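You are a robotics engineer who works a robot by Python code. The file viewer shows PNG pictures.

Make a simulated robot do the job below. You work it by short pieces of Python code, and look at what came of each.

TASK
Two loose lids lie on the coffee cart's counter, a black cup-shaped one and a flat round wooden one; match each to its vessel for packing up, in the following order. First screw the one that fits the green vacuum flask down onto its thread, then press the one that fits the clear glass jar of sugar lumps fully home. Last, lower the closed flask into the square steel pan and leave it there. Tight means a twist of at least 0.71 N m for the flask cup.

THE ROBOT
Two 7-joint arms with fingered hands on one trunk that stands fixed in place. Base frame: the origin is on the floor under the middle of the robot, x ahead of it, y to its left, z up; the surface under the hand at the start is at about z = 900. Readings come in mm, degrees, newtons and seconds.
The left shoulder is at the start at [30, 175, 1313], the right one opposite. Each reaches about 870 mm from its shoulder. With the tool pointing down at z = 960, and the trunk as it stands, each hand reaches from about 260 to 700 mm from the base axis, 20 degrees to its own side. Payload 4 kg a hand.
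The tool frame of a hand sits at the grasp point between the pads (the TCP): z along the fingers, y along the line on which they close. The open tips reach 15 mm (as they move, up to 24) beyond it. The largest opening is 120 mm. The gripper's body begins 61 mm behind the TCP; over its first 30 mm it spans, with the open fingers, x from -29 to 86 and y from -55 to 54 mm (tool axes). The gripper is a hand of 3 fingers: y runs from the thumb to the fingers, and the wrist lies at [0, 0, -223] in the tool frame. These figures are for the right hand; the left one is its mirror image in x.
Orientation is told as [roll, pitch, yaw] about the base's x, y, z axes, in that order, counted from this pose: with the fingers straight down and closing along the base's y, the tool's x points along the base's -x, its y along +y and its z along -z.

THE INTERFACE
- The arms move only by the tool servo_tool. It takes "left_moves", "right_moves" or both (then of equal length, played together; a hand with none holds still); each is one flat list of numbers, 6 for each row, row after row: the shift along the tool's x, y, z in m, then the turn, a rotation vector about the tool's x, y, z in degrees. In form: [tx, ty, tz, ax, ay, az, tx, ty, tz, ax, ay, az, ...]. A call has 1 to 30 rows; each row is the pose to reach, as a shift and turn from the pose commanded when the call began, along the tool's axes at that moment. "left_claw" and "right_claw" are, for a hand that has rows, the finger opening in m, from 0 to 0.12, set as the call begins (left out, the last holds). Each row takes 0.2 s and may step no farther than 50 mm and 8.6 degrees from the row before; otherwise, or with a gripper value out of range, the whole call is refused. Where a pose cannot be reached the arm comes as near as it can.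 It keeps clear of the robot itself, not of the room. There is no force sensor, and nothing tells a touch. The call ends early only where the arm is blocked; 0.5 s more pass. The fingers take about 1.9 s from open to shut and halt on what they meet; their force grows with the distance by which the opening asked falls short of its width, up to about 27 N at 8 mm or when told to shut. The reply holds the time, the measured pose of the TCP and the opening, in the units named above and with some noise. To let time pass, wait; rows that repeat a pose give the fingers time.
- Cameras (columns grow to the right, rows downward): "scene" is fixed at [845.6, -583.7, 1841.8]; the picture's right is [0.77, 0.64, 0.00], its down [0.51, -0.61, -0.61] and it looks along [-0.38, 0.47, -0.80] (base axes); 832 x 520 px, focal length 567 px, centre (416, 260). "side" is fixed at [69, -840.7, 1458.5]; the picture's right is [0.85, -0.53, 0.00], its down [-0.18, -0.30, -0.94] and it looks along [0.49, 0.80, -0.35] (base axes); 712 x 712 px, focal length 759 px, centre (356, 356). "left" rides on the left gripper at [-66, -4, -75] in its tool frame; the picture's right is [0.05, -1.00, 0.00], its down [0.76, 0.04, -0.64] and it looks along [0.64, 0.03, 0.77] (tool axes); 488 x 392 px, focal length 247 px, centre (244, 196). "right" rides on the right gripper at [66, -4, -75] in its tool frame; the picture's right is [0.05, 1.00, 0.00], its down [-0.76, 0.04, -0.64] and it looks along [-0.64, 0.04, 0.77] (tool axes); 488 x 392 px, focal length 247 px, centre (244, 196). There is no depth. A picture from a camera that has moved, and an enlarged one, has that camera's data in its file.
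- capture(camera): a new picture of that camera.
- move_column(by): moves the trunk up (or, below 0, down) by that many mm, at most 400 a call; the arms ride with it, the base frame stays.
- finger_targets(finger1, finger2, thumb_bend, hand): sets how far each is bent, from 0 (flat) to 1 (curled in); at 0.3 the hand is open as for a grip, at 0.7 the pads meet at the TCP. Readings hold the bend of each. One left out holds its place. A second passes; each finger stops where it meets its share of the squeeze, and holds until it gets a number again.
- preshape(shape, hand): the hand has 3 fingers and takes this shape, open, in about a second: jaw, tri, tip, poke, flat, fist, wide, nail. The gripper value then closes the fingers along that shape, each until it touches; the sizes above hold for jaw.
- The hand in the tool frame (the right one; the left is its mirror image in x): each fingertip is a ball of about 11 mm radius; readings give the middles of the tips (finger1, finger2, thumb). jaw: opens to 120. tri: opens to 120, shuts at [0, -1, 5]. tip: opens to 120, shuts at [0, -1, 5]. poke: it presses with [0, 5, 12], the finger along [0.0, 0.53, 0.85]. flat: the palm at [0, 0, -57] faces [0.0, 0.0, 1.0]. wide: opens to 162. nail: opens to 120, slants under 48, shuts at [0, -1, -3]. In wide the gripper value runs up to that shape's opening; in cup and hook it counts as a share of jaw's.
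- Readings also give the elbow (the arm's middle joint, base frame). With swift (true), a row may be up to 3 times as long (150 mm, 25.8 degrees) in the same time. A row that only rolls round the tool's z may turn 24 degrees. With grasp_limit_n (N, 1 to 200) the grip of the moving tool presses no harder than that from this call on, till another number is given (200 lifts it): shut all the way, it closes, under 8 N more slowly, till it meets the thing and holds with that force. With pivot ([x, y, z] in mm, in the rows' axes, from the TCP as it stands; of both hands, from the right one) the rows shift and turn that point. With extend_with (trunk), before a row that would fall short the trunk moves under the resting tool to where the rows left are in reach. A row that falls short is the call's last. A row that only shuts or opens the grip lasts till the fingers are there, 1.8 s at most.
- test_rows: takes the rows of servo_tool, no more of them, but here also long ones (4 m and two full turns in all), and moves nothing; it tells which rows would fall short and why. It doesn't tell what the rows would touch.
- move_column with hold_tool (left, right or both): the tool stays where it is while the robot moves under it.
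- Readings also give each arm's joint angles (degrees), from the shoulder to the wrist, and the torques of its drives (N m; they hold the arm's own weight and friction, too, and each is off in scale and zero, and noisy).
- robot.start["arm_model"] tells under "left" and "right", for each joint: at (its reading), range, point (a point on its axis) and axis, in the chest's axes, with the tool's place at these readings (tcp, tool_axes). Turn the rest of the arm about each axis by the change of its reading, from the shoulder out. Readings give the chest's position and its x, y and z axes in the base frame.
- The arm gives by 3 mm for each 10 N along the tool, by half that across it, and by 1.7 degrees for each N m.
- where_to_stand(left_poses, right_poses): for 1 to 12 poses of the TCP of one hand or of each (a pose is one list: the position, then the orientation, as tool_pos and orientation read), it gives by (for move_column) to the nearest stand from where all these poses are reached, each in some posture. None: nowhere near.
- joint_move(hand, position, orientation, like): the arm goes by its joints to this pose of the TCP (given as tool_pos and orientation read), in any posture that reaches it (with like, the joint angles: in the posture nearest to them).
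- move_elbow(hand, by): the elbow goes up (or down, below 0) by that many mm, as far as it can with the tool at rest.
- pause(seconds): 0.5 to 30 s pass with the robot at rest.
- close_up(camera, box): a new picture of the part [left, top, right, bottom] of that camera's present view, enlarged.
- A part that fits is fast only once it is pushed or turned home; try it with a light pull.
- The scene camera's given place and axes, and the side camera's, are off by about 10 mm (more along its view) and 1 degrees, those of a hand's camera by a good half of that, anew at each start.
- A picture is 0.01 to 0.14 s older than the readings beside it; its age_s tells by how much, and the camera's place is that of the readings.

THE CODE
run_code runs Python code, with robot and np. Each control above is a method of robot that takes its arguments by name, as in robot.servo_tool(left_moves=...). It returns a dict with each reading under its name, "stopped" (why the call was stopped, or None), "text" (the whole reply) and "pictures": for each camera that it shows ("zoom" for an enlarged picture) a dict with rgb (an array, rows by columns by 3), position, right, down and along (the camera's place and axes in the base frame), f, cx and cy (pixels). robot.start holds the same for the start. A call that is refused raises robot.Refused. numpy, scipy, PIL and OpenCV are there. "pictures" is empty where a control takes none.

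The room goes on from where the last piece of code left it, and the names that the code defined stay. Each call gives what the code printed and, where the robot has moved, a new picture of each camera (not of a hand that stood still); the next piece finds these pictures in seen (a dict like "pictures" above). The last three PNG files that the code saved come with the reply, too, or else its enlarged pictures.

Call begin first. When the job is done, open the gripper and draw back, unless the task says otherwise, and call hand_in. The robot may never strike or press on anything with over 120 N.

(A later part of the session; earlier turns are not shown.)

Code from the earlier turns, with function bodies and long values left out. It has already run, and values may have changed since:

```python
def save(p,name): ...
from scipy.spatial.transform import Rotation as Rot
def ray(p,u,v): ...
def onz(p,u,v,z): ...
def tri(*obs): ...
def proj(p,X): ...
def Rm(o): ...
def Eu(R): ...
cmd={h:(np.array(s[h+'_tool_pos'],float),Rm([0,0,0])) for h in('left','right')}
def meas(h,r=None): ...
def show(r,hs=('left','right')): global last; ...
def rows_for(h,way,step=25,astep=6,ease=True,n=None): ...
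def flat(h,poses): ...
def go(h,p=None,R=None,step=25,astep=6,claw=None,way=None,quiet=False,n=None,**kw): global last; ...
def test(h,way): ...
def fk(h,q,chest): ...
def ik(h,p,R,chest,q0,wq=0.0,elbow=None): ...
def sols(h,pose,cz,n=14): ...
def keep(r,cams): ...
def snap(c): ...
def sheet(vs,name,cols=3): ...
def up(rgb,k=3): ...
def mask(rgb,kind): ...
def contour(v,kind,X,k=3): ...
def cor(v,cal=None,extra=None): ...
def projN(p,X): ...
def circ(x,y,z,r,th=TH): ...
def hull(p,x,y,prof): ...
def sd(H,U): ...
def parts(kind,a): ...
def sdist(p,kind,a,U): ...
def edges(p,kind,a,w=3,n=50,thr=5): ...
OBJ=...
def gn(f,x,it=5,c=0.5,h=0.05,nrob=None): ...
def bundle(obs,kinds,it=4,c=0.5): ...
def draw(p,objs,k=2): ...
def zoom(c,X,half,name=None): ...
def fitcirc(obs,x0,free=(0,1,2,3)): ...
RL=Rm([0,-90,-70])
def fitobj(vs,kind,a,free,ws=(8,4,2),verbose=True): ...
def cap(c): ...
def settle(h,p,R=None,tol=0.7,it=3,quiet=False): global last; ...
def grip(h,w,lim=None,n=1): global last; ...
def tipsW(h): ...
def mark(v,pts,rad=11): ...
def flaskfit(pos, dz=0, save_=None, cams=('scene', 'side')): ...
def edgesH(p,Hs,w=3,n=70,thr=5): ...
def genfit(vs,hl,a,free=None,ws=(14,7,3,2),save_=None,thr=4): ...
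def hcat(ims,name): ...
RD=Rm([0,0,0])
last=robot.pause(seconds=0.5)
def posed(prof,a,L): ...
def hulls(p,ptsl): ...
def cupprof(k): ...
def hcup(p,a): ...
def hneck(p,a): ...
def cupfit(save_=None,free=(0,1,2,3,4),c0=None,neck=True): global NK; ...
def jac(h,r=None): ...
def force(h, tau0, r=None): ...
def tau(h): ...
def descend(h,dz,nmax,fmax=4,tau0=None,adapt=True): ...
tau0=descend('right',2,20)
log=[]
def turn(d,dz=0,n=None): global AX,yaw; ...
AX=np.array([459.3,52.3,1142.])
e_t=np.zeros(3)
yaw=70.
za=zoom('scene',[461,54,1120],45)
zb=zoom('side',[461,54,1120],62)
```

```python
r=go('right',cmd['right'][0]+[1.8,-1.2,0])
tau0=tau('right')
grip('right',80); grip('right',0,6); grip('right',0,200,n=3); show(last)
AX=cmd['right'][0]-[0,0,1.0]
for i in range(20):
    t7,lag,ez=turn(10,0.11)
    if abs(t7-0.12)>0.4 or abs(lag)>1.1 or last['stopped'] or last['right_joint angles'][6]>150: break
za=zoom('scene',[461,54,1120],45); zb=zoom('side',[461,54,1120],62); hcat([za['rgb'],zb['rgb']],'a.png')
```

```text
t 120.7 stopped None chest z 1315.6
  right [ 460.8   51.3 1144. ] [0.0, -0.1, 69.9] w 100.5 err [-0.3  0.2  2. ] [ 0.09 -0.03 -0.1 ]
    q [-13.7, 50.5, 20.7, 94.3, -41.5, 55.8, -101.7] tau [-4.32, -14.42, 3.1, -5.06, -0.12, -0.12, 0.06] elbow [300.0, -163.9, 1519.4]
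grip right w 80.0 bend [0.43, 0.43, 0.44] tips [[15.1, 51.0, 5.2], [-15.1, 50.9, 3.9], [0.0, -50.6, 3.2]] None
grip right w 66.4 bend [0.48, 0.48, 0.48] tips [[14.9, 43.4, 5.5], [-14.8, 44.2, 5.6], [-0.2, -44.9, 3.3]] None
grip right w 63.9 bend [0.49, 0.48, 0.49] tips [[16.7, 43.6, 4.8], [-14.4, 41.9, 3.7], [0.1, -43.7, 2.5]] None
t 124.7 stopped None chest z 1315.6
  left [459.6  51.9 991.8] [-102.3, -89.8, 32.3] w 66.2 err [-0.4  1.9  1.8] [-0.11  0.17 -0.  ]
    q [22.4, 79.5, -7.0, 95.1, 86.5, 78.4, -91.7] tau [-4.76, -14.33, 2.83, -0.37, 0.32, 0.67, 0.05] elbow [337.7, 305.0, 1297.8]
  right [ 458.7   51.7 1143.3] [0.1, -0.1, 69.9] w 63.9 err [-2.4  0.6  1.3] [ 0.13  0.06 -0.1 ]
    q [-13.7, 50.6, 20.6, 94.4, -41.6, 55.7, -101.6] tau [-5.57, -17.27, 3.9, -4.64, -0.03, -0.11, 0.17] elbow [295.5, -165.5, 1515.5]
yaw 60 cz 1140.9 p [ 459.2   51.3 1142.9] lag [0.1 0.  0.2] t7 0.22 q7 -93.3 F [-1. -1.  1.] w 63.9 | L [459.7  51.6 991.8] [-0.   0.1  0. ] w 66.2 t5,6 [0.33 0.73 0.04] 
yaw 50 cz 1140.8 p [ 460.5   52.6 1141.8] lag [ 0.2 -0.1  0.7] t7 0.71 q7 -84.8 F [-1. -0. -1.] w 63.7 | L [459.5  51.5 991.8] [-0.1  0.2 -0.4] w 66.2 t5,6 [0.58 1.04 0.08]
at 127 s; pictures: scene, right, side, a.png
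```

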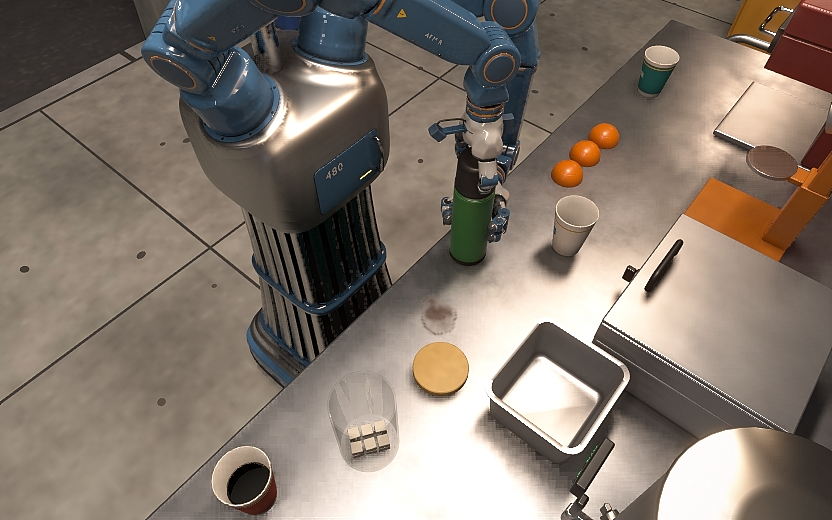

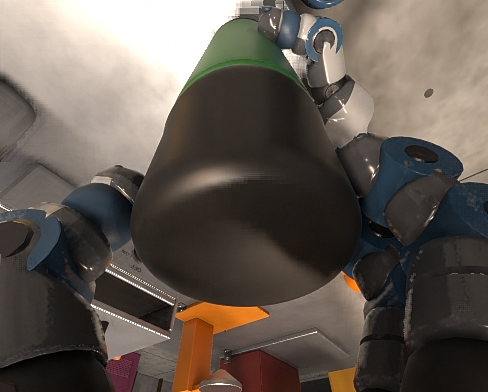

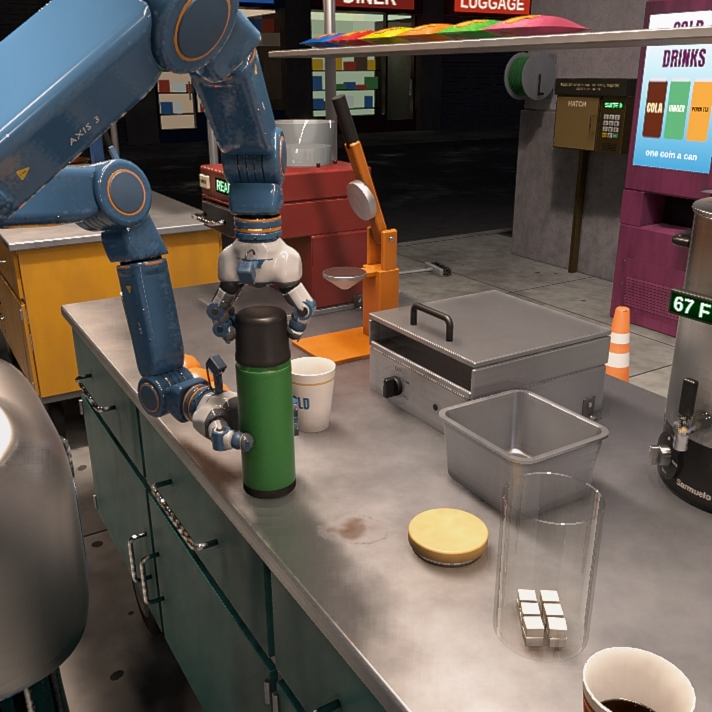

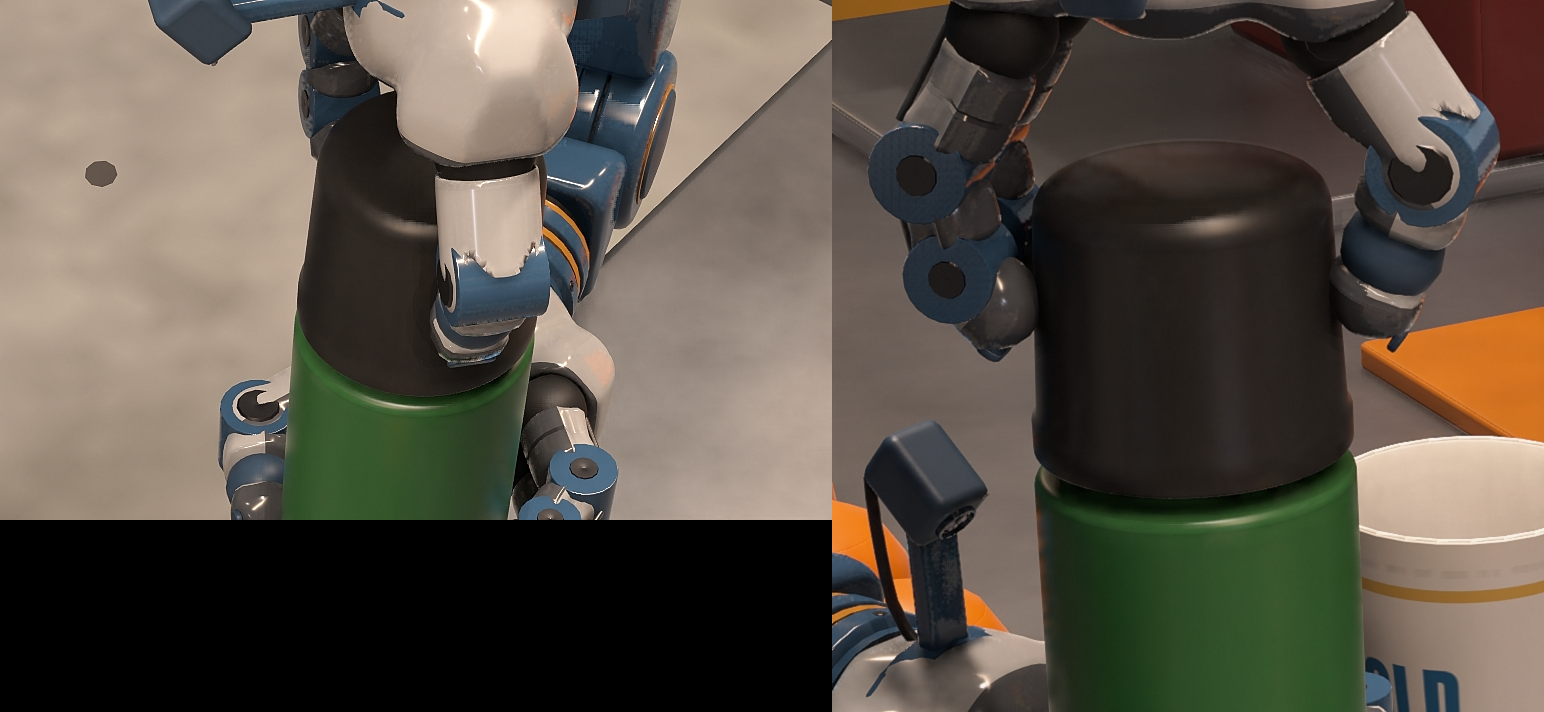

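```python
for i in range(10):
    t7,lag,ez=turn(2,0.0)
    print('    tips',last['right_fingertips'],last['left_fingertips'])
    if t7-0.11>1.05 or lag>2.0 or last['stopped']: break
T=[];L_=[]
for i in range(4):
    last=robot.pause(seconds=0.5); T.append(tau('right')[6]); L_.append(last['right_orientation'][2]-yaw)
print(T,np.round(L_,2))
```

```text
yaw 48 cz 1140.8 p [ 460.5   52.3 1142.3] lag [ 0.3 -0.1  1.1] t7 0.89 q7 -83.3 F [-2. -0.  1.] w 63.7 | L [457.9  50.4 991.6] [-0.1  0.3 -0.9] w 66.2 t5,6 [0.8  0.91 0.14] 
    tips [[18.6, 41.4, 3.7], [-13.2, 43.9, 3.7], [0.1, -43.7, 2.5]] [[-15.0, 44.0, 3.8], [14.6, 45.5, 3.8], [-0.4, -44.0, 3.1]]
yaw 46 cz 1140.8 p [ 460.2   51.9 1142.2] lag [ 0.2 -0.3  1.2] t7 1.04 q7 -81.5 F [-3. -1. -1.] w 63.7 | L [457.7  50.3 991.7] [-0.1  0.2 -0.9] w 66.2 t5,6 [0.98 1.01 0.14] 
    tips [[18.6, 41.4, 3.7], [-13.2, 43.9, 3.7], [0.1, -43.7, 2.5]] [[-15.0, 44.0, 3.8], [14.6, 45.5, 3.8], [-0.4, -44.0, 3.1]]
yaw 44 cz 1140.8 p [ 460.8   52.1 1141.7] lag [ 0.1 -0.   1.2] t7 1.02 q7 -80.0 F [-2. -2. -0.] w 63.7 | L [457.7  50.2 991.6] [-0.   0.1 -1.1] w 66.1 t5,6 [1.02 1.08 0.17] 
    tips [[18.6, 41.4, 3.7], [-13.2, 43.9, 3.7], [0.1, -43.7, 2.5]] [[-15.6, 45.1, 4.5], [14.6, 45.5, 3.8], [-0.4, -44.0, 3.1]]
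yaw 42 cz 1140.8 p [ 460.6   52.4 1141.7] lag [ 0.1 -0.   1.3] t7 1.25 q7 -78.4 F [-1. -1.  0.] w 63.7 | L [457.6  50.4 991.7] [-0.   0.1 -1.3] w 66.1 t5,6 [1.17 1.03 0.11] 
    tips [[18.6, 41.4, 3.7], [-13.2, 43.9, 3.7], [0.1, -43.7, 2.5]] [[-15.6, 45.1, 4.5], [14.6, 45.5, 3.8], [-0.4, -44.0, 3.1]]
[np.float64(1.13), np.float64(1.27), np.float64(1.25), np.float64(1.21)] [1.4 1.4 1.4 1.4]
at 131 s; pictures: scene, right, side
```

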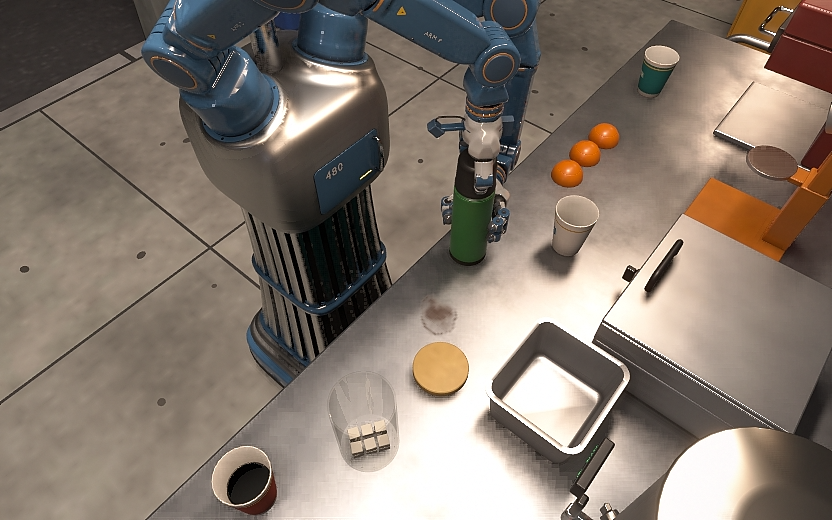

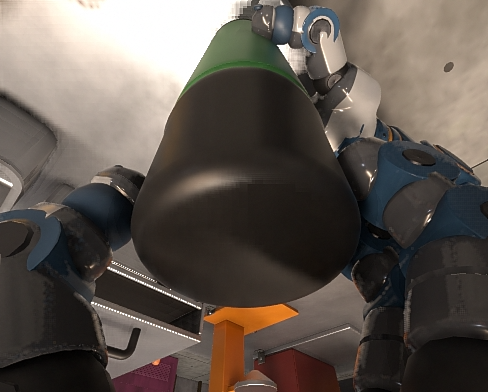

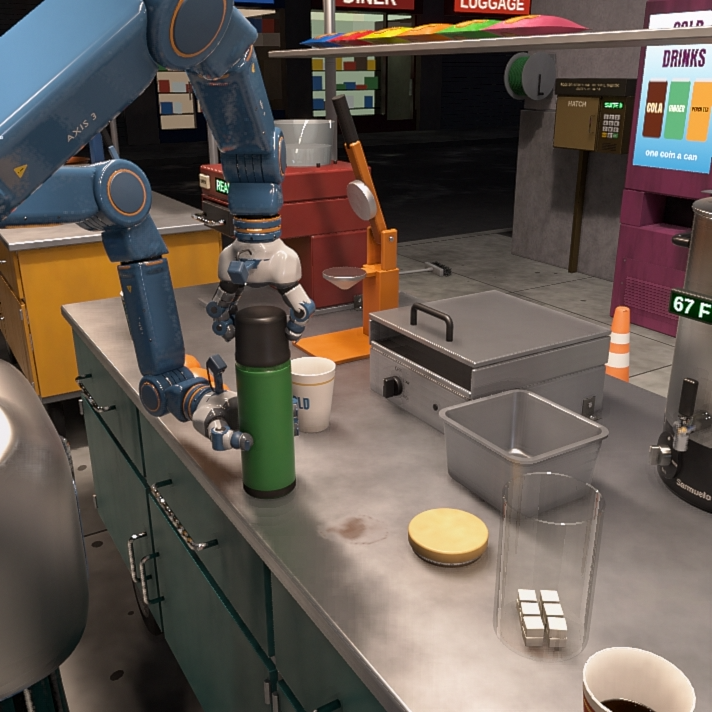

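```python
for i in range(3):
    t7,lag,ez=turn(2,0.0)
    print('    tips',last['right_fingertips'],last['left_fingertips'])
    if t7-0.11>1.3 or lag>1.7 or last['stopped']: break
T=[];L_=[]
for i in range(3):
    last=robot.pause(seconds=0.5); T.append(float(tau('right')[6])); L_.append(last['right_orientation'][2]-yaw)
print(T,np.round(L_,2))
za=zoom('scene',[461,54,1120],45); zb=zoom('side',[461,54,1120],62); hcat([za['rgb'],zb['rgb']],'a.png')
```

```text
yaw 40 cz 1140.8 p [ 460.7   51.8 1141.7] lag [ 0.1 -0.   1.6] t7 1.36 q7 -76.9 F [-0. -1. -0.] w 63.7 | L [457.6  50.3 991.6] [-0.1  0.3 -1.4] w 66.4 t5,6 [1.25 1.08 0.11] 
    tips [[17.3, 42.2, 5.3], [-13.6, 43.6, 3.9], [0.1, -43.7, 2.5]] [[-15.6, 45.1, 4.5], [15.1, 45.3, 5.8], [-0.4, -44.0, 3.1]]
yaw 38 cz 1140.8 p [ 460.5   52.4 1141.8] lag [ 0.2 -0.1  1.8] t7 1.48 q7 -75.2 F [-2. -0.  1.] w 63.7 | L [457.4  50.5 991.7] [-0.1  0.2 -1.6] w 66.4 t5,6 [1.35 0.99 0.1 ] 
    tips [[17.3, 42.2, 5.3], [-13.6, 43.6, 3.9], [0.1, -43.7, 2.5]] [[-14.9, 44.8, 4.5], [15.1, 45.3, 5.8], [-0.4, -44.0, 3.1]]
[1.4, 1.44, 1.44] [1.8 1.8 1.8]
at 133 s; pictures: scene, right, side, a.png
```

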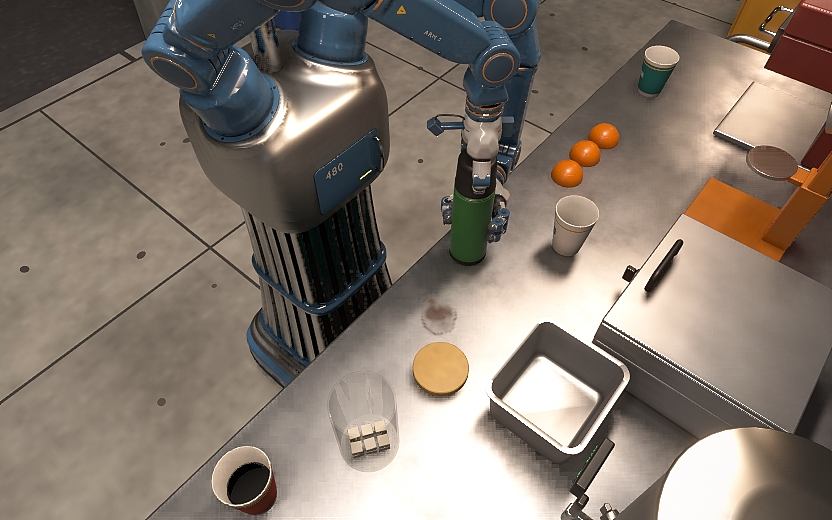

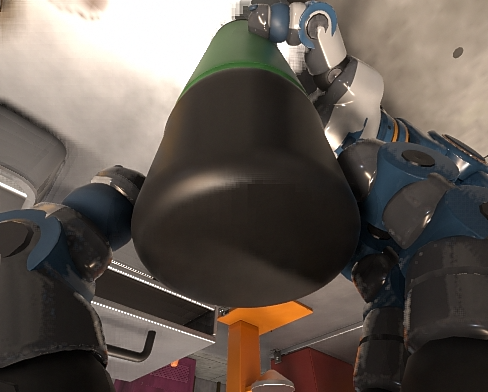

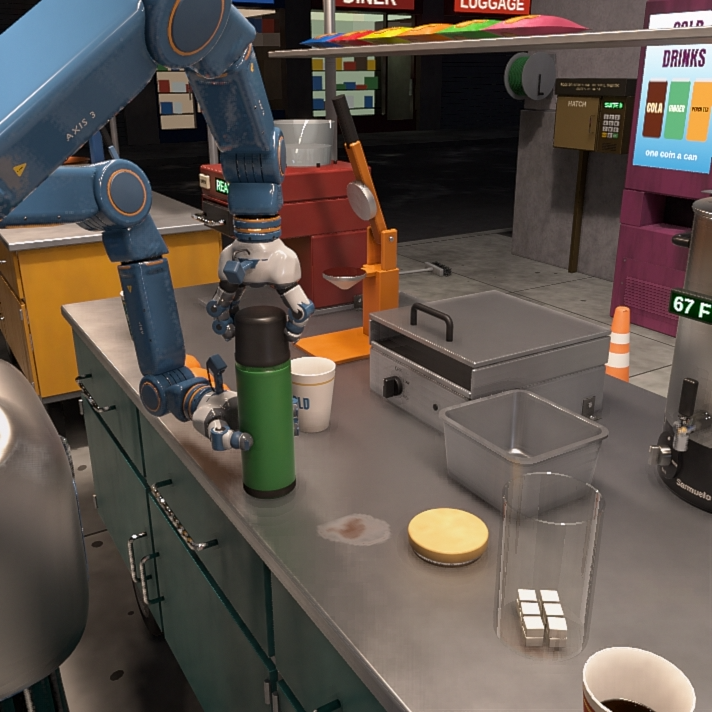

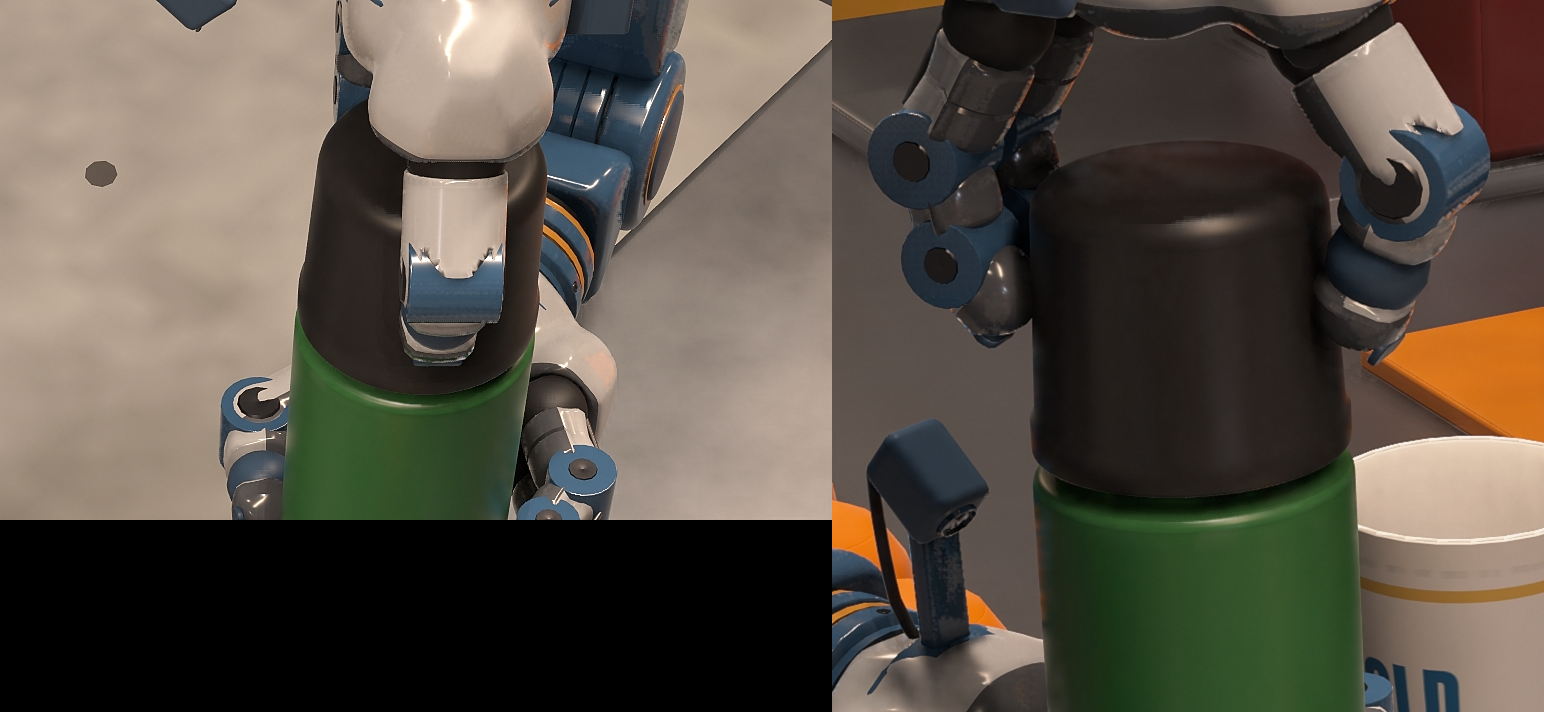

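```python
turn(-2.5,-0.8)
grip('right',105); show(last)
r=go('right',cmd['right'][0]+[0,0,95],step=15,quiet=True)
r=go('right',way=[([540,-130,1235],RD),([589,-200,1150],RD),([589,-200,1020],RD)],step=22,claw=120)
last=robot.pause(seconds=0.5); show(last)
vr=cap('right'); vs=[cap('scene'),cap('side')]
fitobj(vs,'wood',OBJ['wood'],(0,1),ws=(3,2)); fitobj([vr],'wood',OBJ['wood'],(0,1))
za=zoom('scene',[461,54,1120],45); zb=zoom('side',[461,54,1120],62); hcat([za['rgb'],zb['rgb']],'a.png')
```

```text
yaw 40 cz 1141.6 p [ 460.7   51.9 1141.7] lag [ 0.2 -0.1  1.2] t7 1.09 q7 -76.9 F [ 0. -0. -0.] w 63.7 | L [457.9  50.5 991.7] [-0.1  0.2 -1.3] w 66.4 t5,6 [1.16 0.81 0.01] 
grip right w 104.0 bend [0.35, 0.35, 0.35] tips [[14.8, 61.6, 4.7], [-15.8, 63.0, 5.5], [0.4, -63.7, 3.4]] None
t 135.1 stopped None chest z 1315.6
  left [459.2  51.1 991.2] [-93.5, -89.9, 23.3] w 66.4 err [-0.8  1.1  1.2] [-0.04  0.09 -0.2 ]
    q [22.4, 79.5, -7.1, 94.9, 86.4, 78.4, -91.6] tau [-4.69, -13.93, 2.91, -0.27, 0.08, 0.85, 0.08] elbow [339.9, 307.9, 1294.7]
  right [ 460.8   52.3 1141.4] [0.0, 0.0, 40.3] w 104.0 err [-0.3  1.2 -0.2] [ 0.   0.  -0.2]
    q [-18.0, 49.7, 14.3, 94.3, -36.3, 53.2, -75.7] tau [-4.62, -15.31, 2.68, -5.06, -0.06, -0.08, 0.08] elbow [295.7, -150.5, 1524.3]
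t 141.7 stopped None chest z 1315.7
  right [ 586.5 -201.6 1021.9] [0.1, 0.0, 0.2] w 119.6 err [-2.5 -1.6  1.9] [0.1 0.  0.2]
    q [6.6, 61.5, 2.9, 71.8, -30.3, 49.0, -74.9] tau [-5.6, -18.36, 1.91, -4.65, -0.07, -0.2, 0.16] elbow [340.5, -251.2, 1423.0]
t 142.2 stopped None chest z 1315.6
  left [459.2  51.2 991.1] [-89.6, -90.0, 19.8] w 66.4 err [-0.8  1.2  1.1] [-0.   0.   0.2]
    q [22.4, 79.5, -7.0, 95.0, 86.5, 78.4, -91.7] tau [-4.63, -13.92, 3.17, -0.14, 0.04, 0.74, 0.06] elbow [339.9, 307.9, 1294.7]
  right [ 586.8 -201.5 1021.5] [0.1, 0.0, 0.2] w 119.6 err [-2.2 -1.5  1.5] [0.1 0.  0.2]
    q [6.7, 61.5, 2.9, 71.7, -30.3, 49.0, -74.9] tau [-6.09, -17.71, 1.59, -5.07, -0.05, -0.09, 0.09] elbow [340.5, -251.2, 1423.0]
wood [ 588.8 -200.   923.6   50.2    2.2] med 0.19 90
wood [ 586.2 -198.9  923.6   50.2    2.2] med 0.77 50
at 142 s; pictures: scene, right, side, a.png
```

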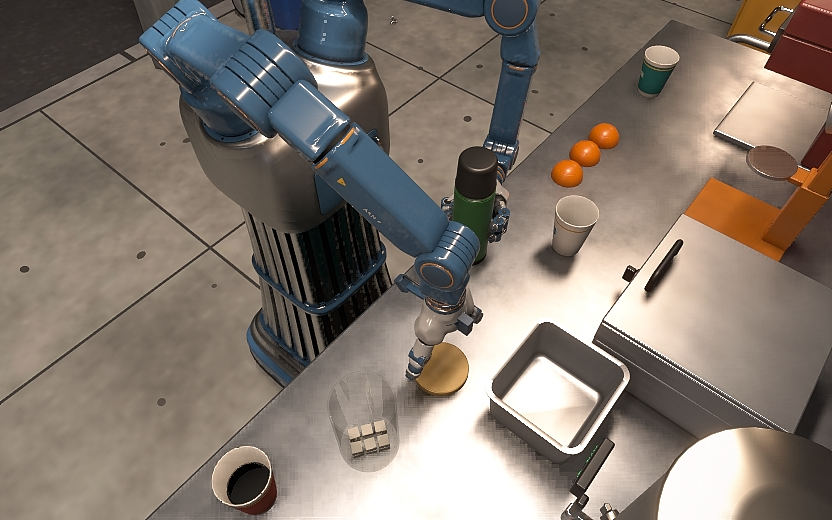

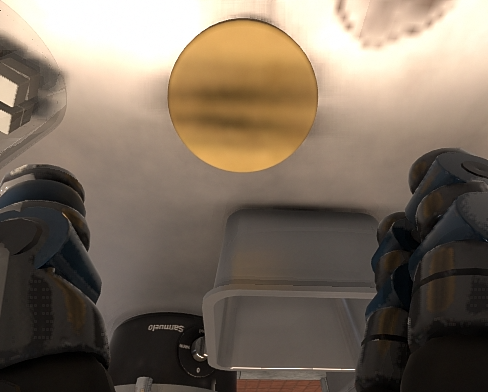

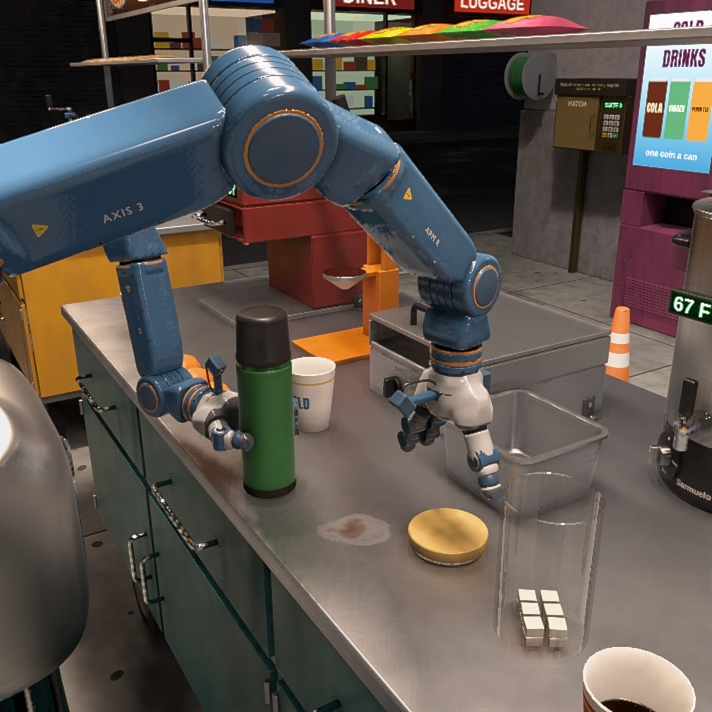

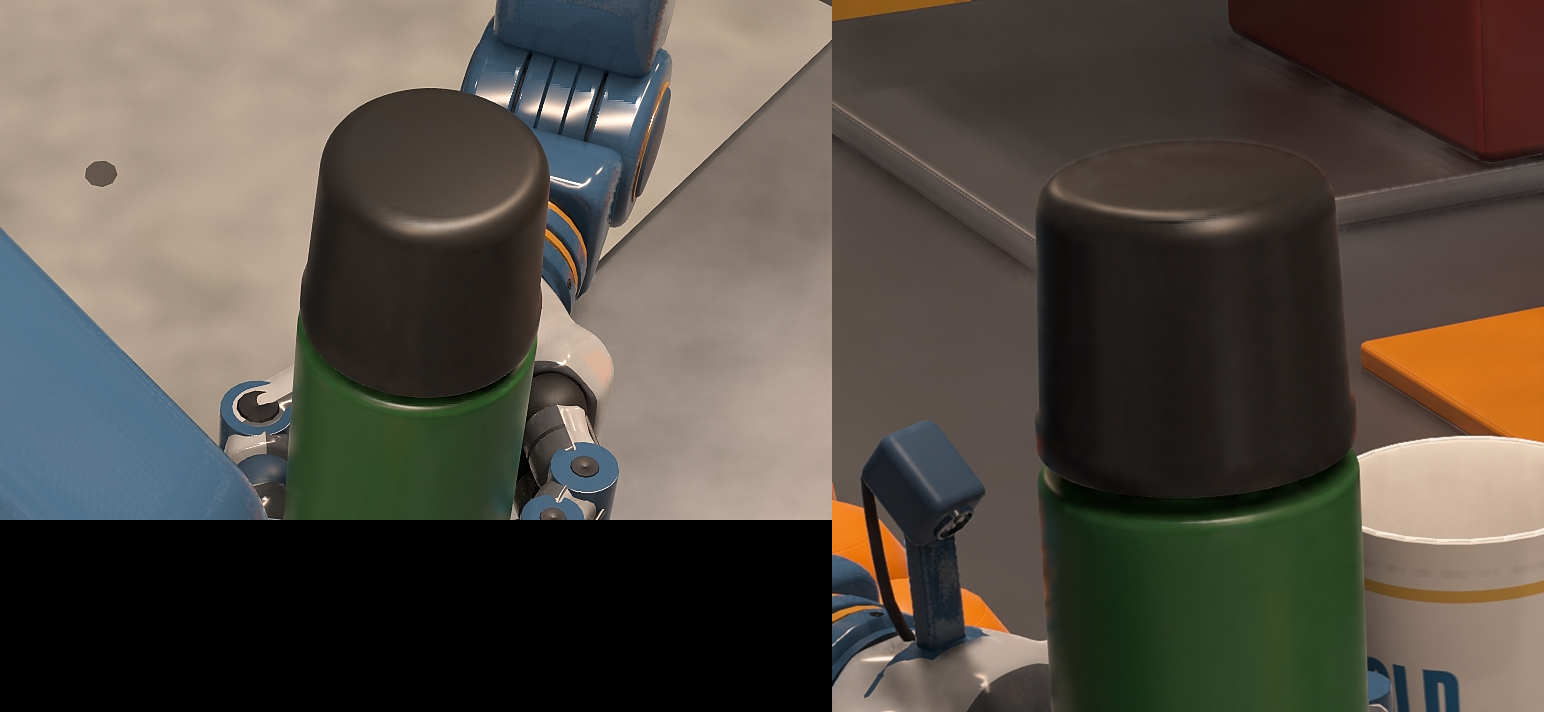

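```python
Ld=np.array([587.8,-200.0,923.])
r=go('right',[*Ld[:2],955],step=14,quiet=True); settle('right',[*Ld[:2],955])
b=fitobj([cap('scene'),cap('side')],'wood',OBJ['wood'],(0,1),ws=(3,2))
if np.linalg.norm(b[:2]-Ld[:2])<3:
    r=go('right',cmd['right'][0]-[0,0,27],step=7,quiet=True); t_=tau('right'); show(last,('right',))
    r=go('right',cmd['right'][0]-[0,0,4],step=4,quiet=True); settle('right',Ld,tol=0.9); print(force('right',t_))
    za=zoom('scene',Ld,50); zb=zoom('side',Ld,80); hcat([za['rgb'],zb['rgb']],'a.png')
```

```text
t 144.8 stopped None chest z 1315.6
  right [ 588.3 -200.8  953.8] [0.1, 0.0, 0.2] w 119.5 err [0.6 0.1 1. ] [0.1 0.  0.2]
    q [8.4, 70.3, 1.9, 66.5, -31.4, 44.8, -75.1] tau [-5.96, -18.05, 1.66, -4.9, -0.07, -0.14, 0.11] elbow [355.1, -246.9, 1373.8]
   to target [ 0.5 -0.8 -1.2]
wood [ 589.  -200.   923.6   50.2    2.2] med 0.26 78
t 146.0 stopped None chest z 1315.6
  right [ 588.  -200.   924.9] [0.1, 0.0, 0.1] w 119.5 err [ 0.3  0.9 -0.9] [0.1 0.  0.1]
    q [9.2, 74.2, 1.6, 63.5, -31.7, 43.7, -75.5] tau [-6.0, -18.52, 1.46, -4.62, -0.18, -0.15, 0.16] elbow [357.3, -245.9, 1350.8]
t 148.1 stopped None chest z 1315.6
  right [ 587.6 -198.1  924.2] [0.1, 0.0, 0.2] w 119.5 err [-1.8  2.1  1.6] [0.1 0.  0.2]
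    q [9.1, 74.6, 1.6, 63.2, -31.7, 43.6, -75.4] tau [-5.78, -18.06, 1.59, -5.17, -0.05, -0.03, 0.09] elbow [359.5, -243.1, 1347.0]
   to target [-0.2  1.9  1.2]
[ 0.12762675 -0.01412169 -0.31986569]
at 148 s; pictures: scene, right, side, a.png
```

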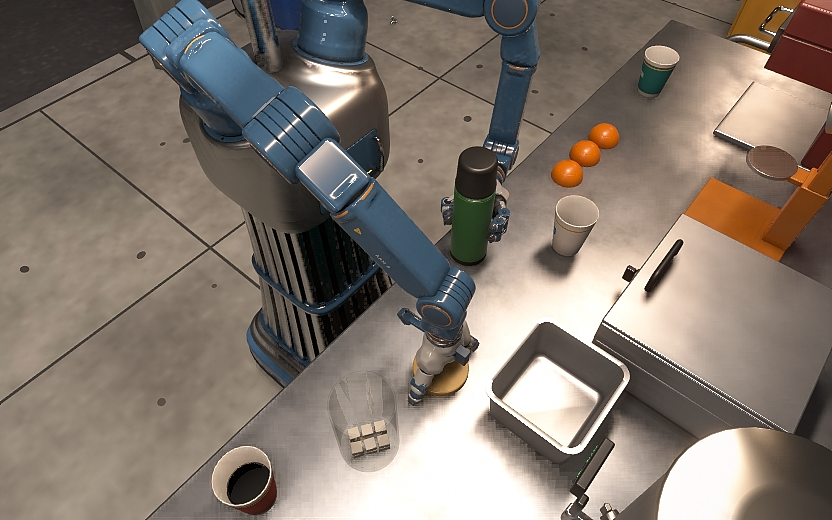

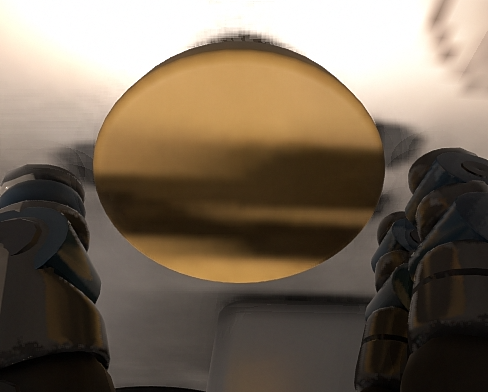

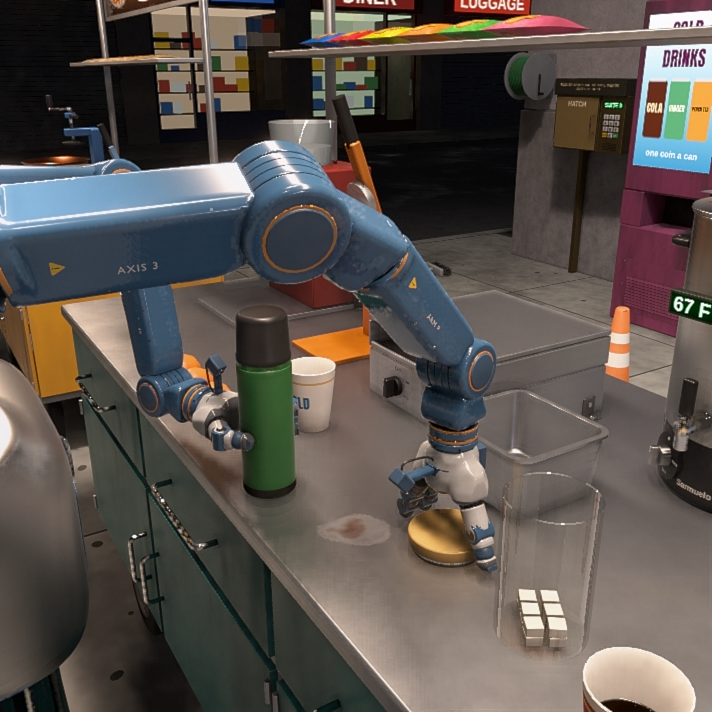

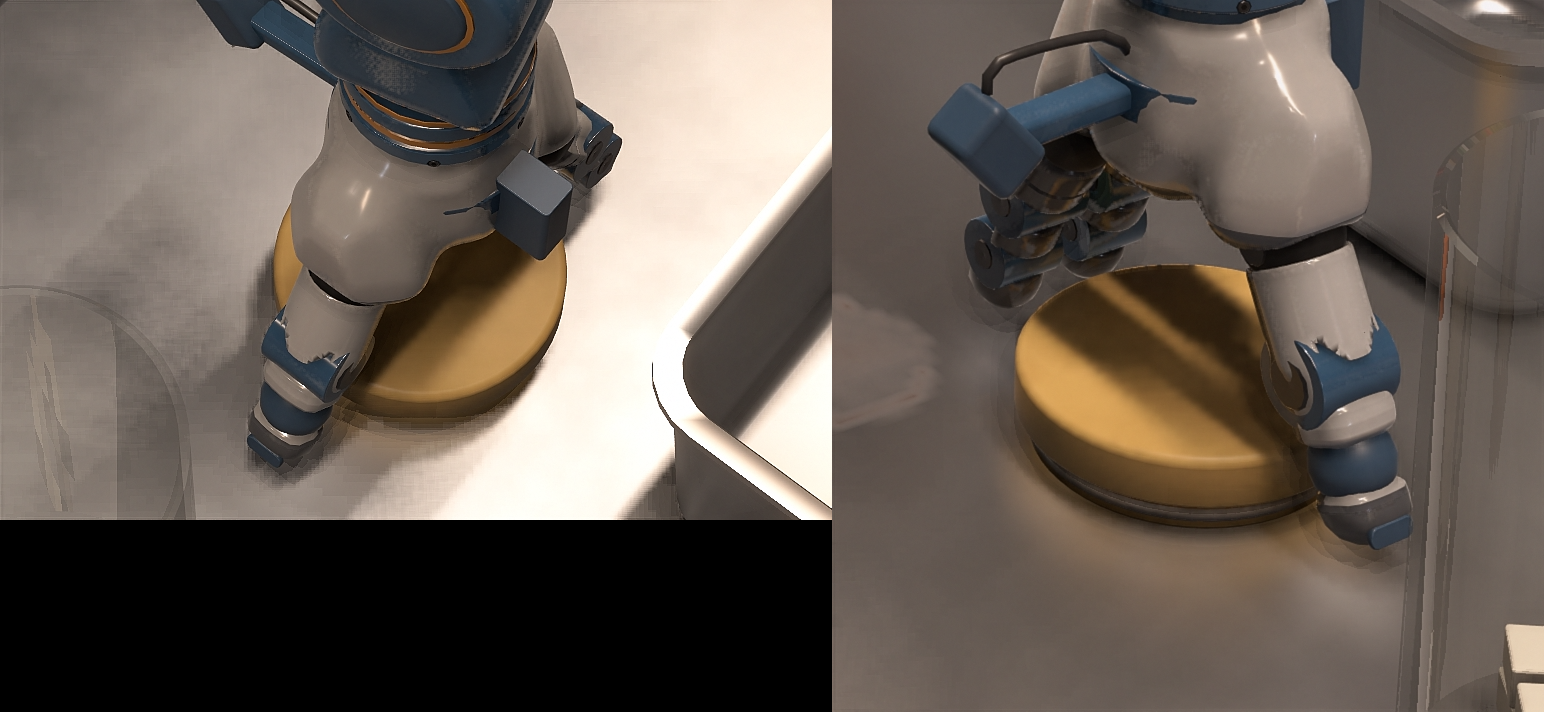

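```python
print(tri((cor(za),280,438),(cor(zb),1366-832,510)), tipsW('right').round(1), cmd['right'][0])
r=go('right',[588.6,-200.3,921.3],quiet=True); show(last,('right',)); print(force('right',t_))
grip('right',0,5); grip('right',0,18,n=3); show(last,('right',)); print(force('right',t_))
ref_lid=cap('right')
r=go('right',cmd['right'][0]+[0,0,30],step=6)
za=zoom('scene',Ld+[0,0,30],50); zb=zoom('side',Ld+[0,0,30],80); hcat([za['rgb'],zb['rgb']],'a.png')
hcat([ref_lid['rgb'],cap('right')['rgb']],'b.png')
```

```text
(array([ 589.6, -275.7,  916.3]), [1.5, 1.5]) [[ 572.6 -127.6  919.3]
 [ 603.4 -127.6  919.8]
 [ 587.7 -269.7  921.2]] [ 589.4  -200.16  922.64]
t 148.8 stopped None chest z 1315.6
  right [ 587.  -200.1  921.9] [0.1, 0.0, 0.2] w 119.5 err [-1.6  0.2  0.6] [0.1 0.  0.2]
    q [9.3, 74.7, 1.6, 63.3, -31.7, 43.4, -75.5] tau [-5.7, -19.13, 1.72, -4.92, -0.11, -0.22, 0.07] elbow [357.5, -243.5, 1347.4]
[ 0.29304797 -0.22491484  0.6395827 ]
grip right w 95.1 bend [0.38, 0.38, 0.39] tips [[14.8, 58.0, 4.6], [-14.8, 58.4, 5.0], [-0.5, -58.3, 2.7]] None
grip right w 92.9 bend [0.39, 0.39, 0.4] tips [[15.0, 56.7, 5.2], [-15.9, 57.3, 4.1], [-0.2, -57.3, 3.0]] None
t 151.2 stopped None chest z 1315.6
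  right [ 587.1 -200.2  921.8] [0.1, 0.0, 0.2] w 92.9 err [-1.5  0.1  0.5] [0.1 0.  0.2]
    q [9.3, 74.7, 1.6, 63.3, -31.7, 43.3, -75.5] tau [-6.13, -18.71, 1.68, -4.93, -0.12, -0.06, 0.11] elbow [357.5, -243.5, 1347.4]
[-0.15759527  0.12619347  0.8157223 ]
t 152.6 stopped None chest z 1315.6
  right [ 588.1 -197.7  952.3] [0.1, 0.0, 0.2] w 92.9 err [-0.5  2.6  1. ] [0.1 0.  0.2]
    q [8.3, 70.6, 1.8, 66.5, -31.4, 44.6, -74.9] tau [-6.01, -18.12, 2.15, -5.28, -0.05, -0.03, 0.02] elbow [353.7, -244.7, 1376.4]
at 153 s; pictures: scene, right, left, side, a.png, b.png
```

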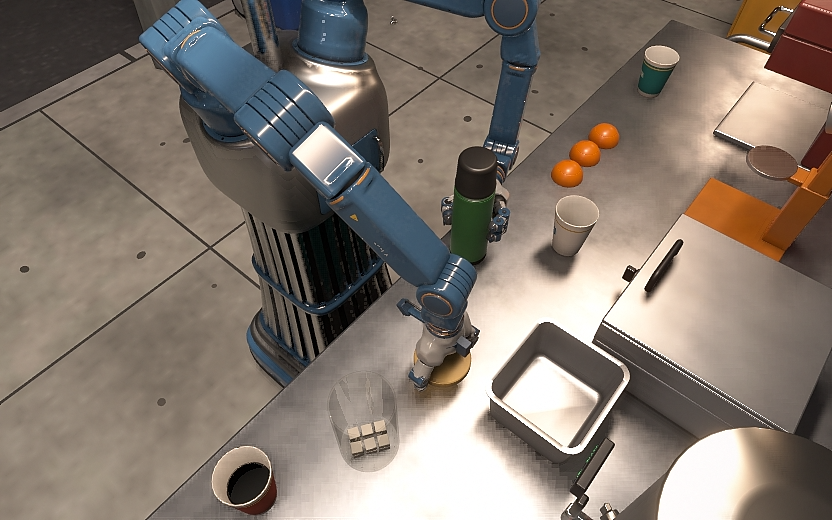

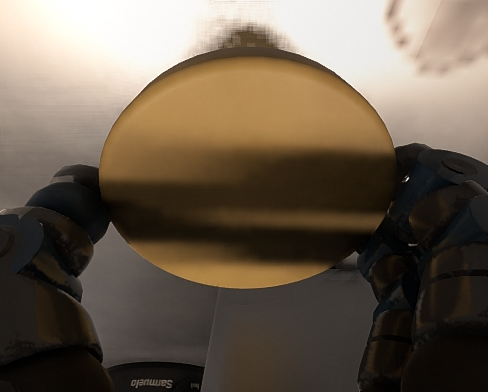

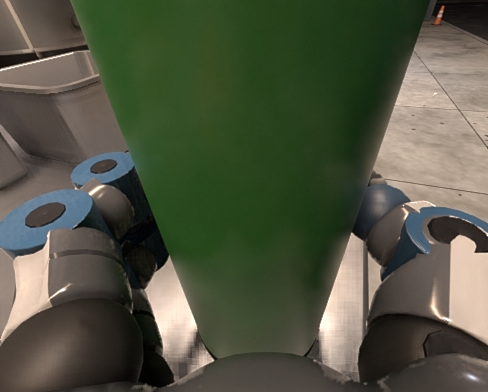

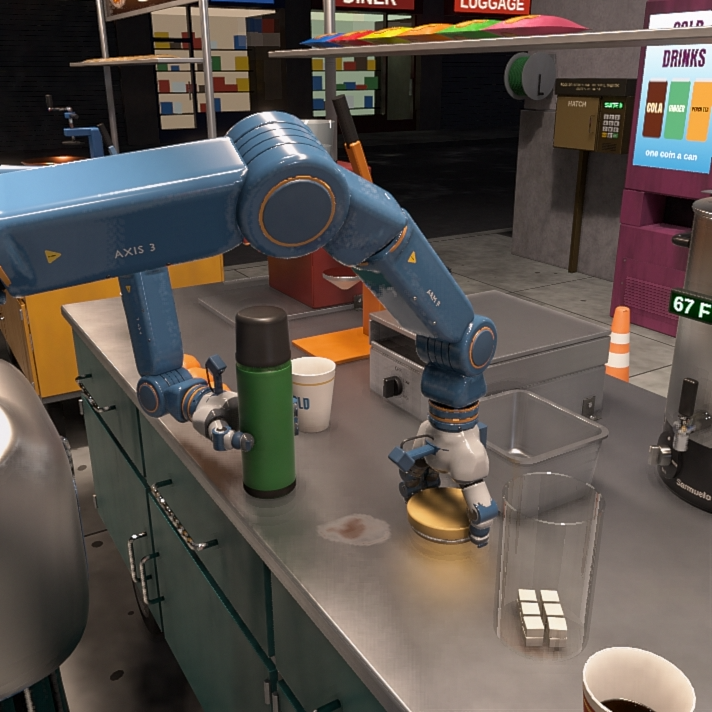

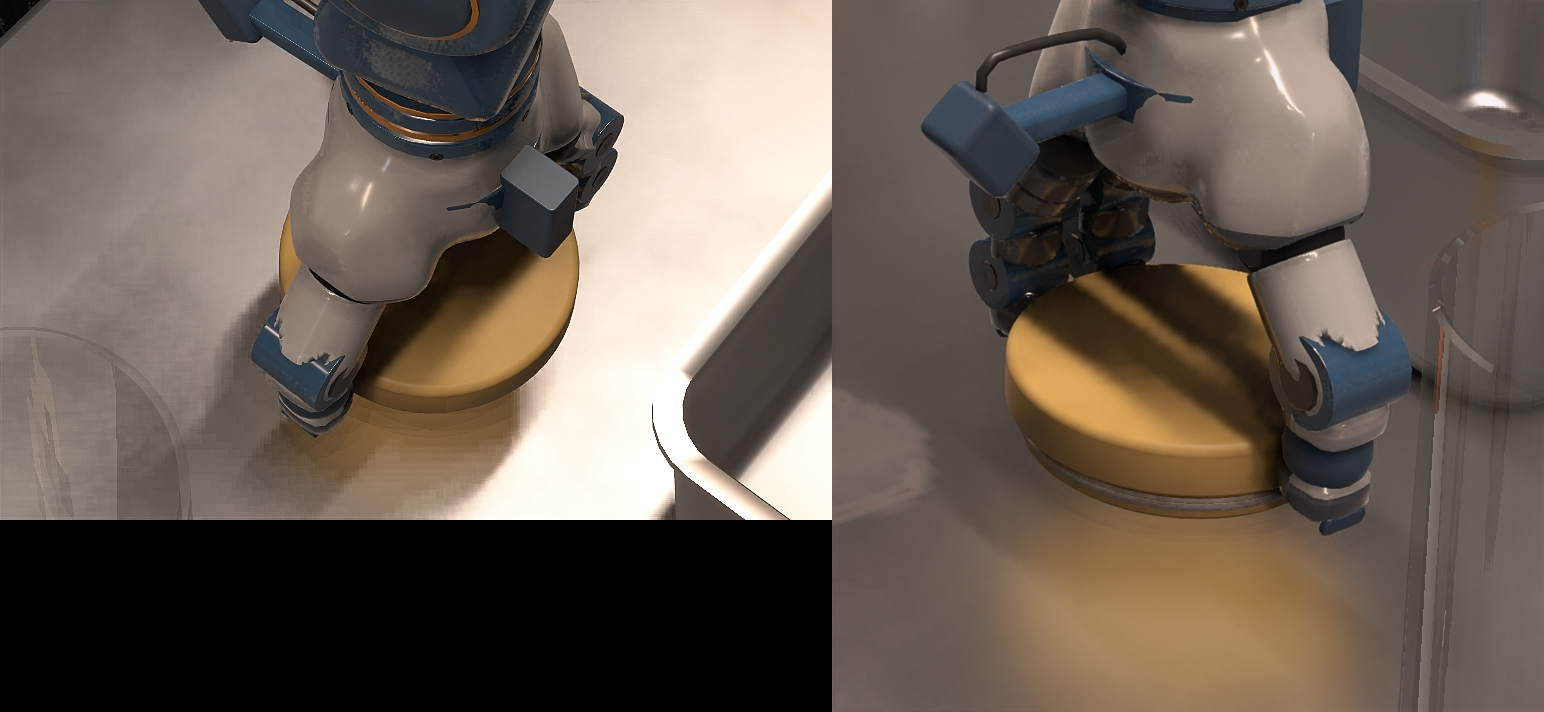

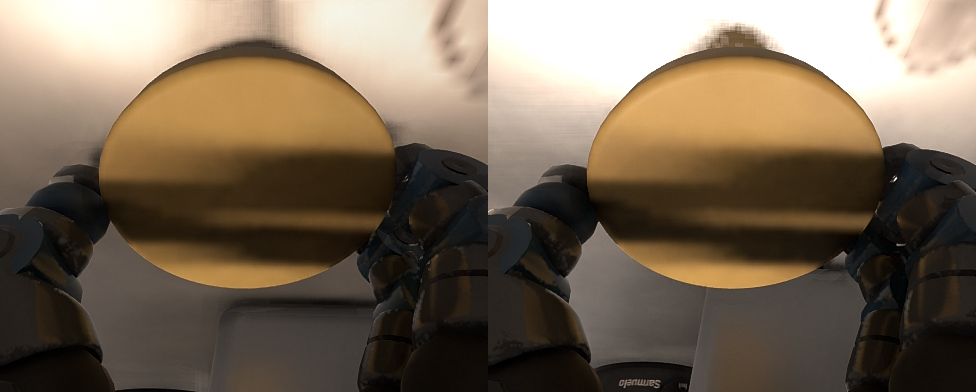

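```python
r=go('right',[589,-200,1135],step=20)
def hjar(p,a): return hulls(p,[np.concatenate([circ(a[0],a[1],a[2],a[3]),circ(a[0],a[1],899.3,a[4])])])
vsj=[zoom('scene',[577,-376,1000],58),zoom('side',[577,-376,985],105)]
J=genfit(vsj,hjar,[577.3,-375.7,1061,50,49.5],ws=(6,4,2),save_='a.png',thr=1.5)
```

```text
t 155.0 stopped None chest z 1315.6
  right [ 588.6 -197.2 1135. ] [0.1, 0.0, 0.2] w 92.0 err [-0.4  2.8  0. ] [0.1 0.  0.2]
    q [3.7, 50.9, 5.2, 71.8, -27.8, 60.4, -76.0] tau [-5.7, -16.82, 1.84, -6.4, -0.07, 0.05, 0.11] elbow [311.5, -251.1, 1481.3]
fit [ 576.6 -376.4 1062.4   50.6   49.7] med 0.79 [69, 56]
at 155 s; pictures: scene, right, side, a.png
```

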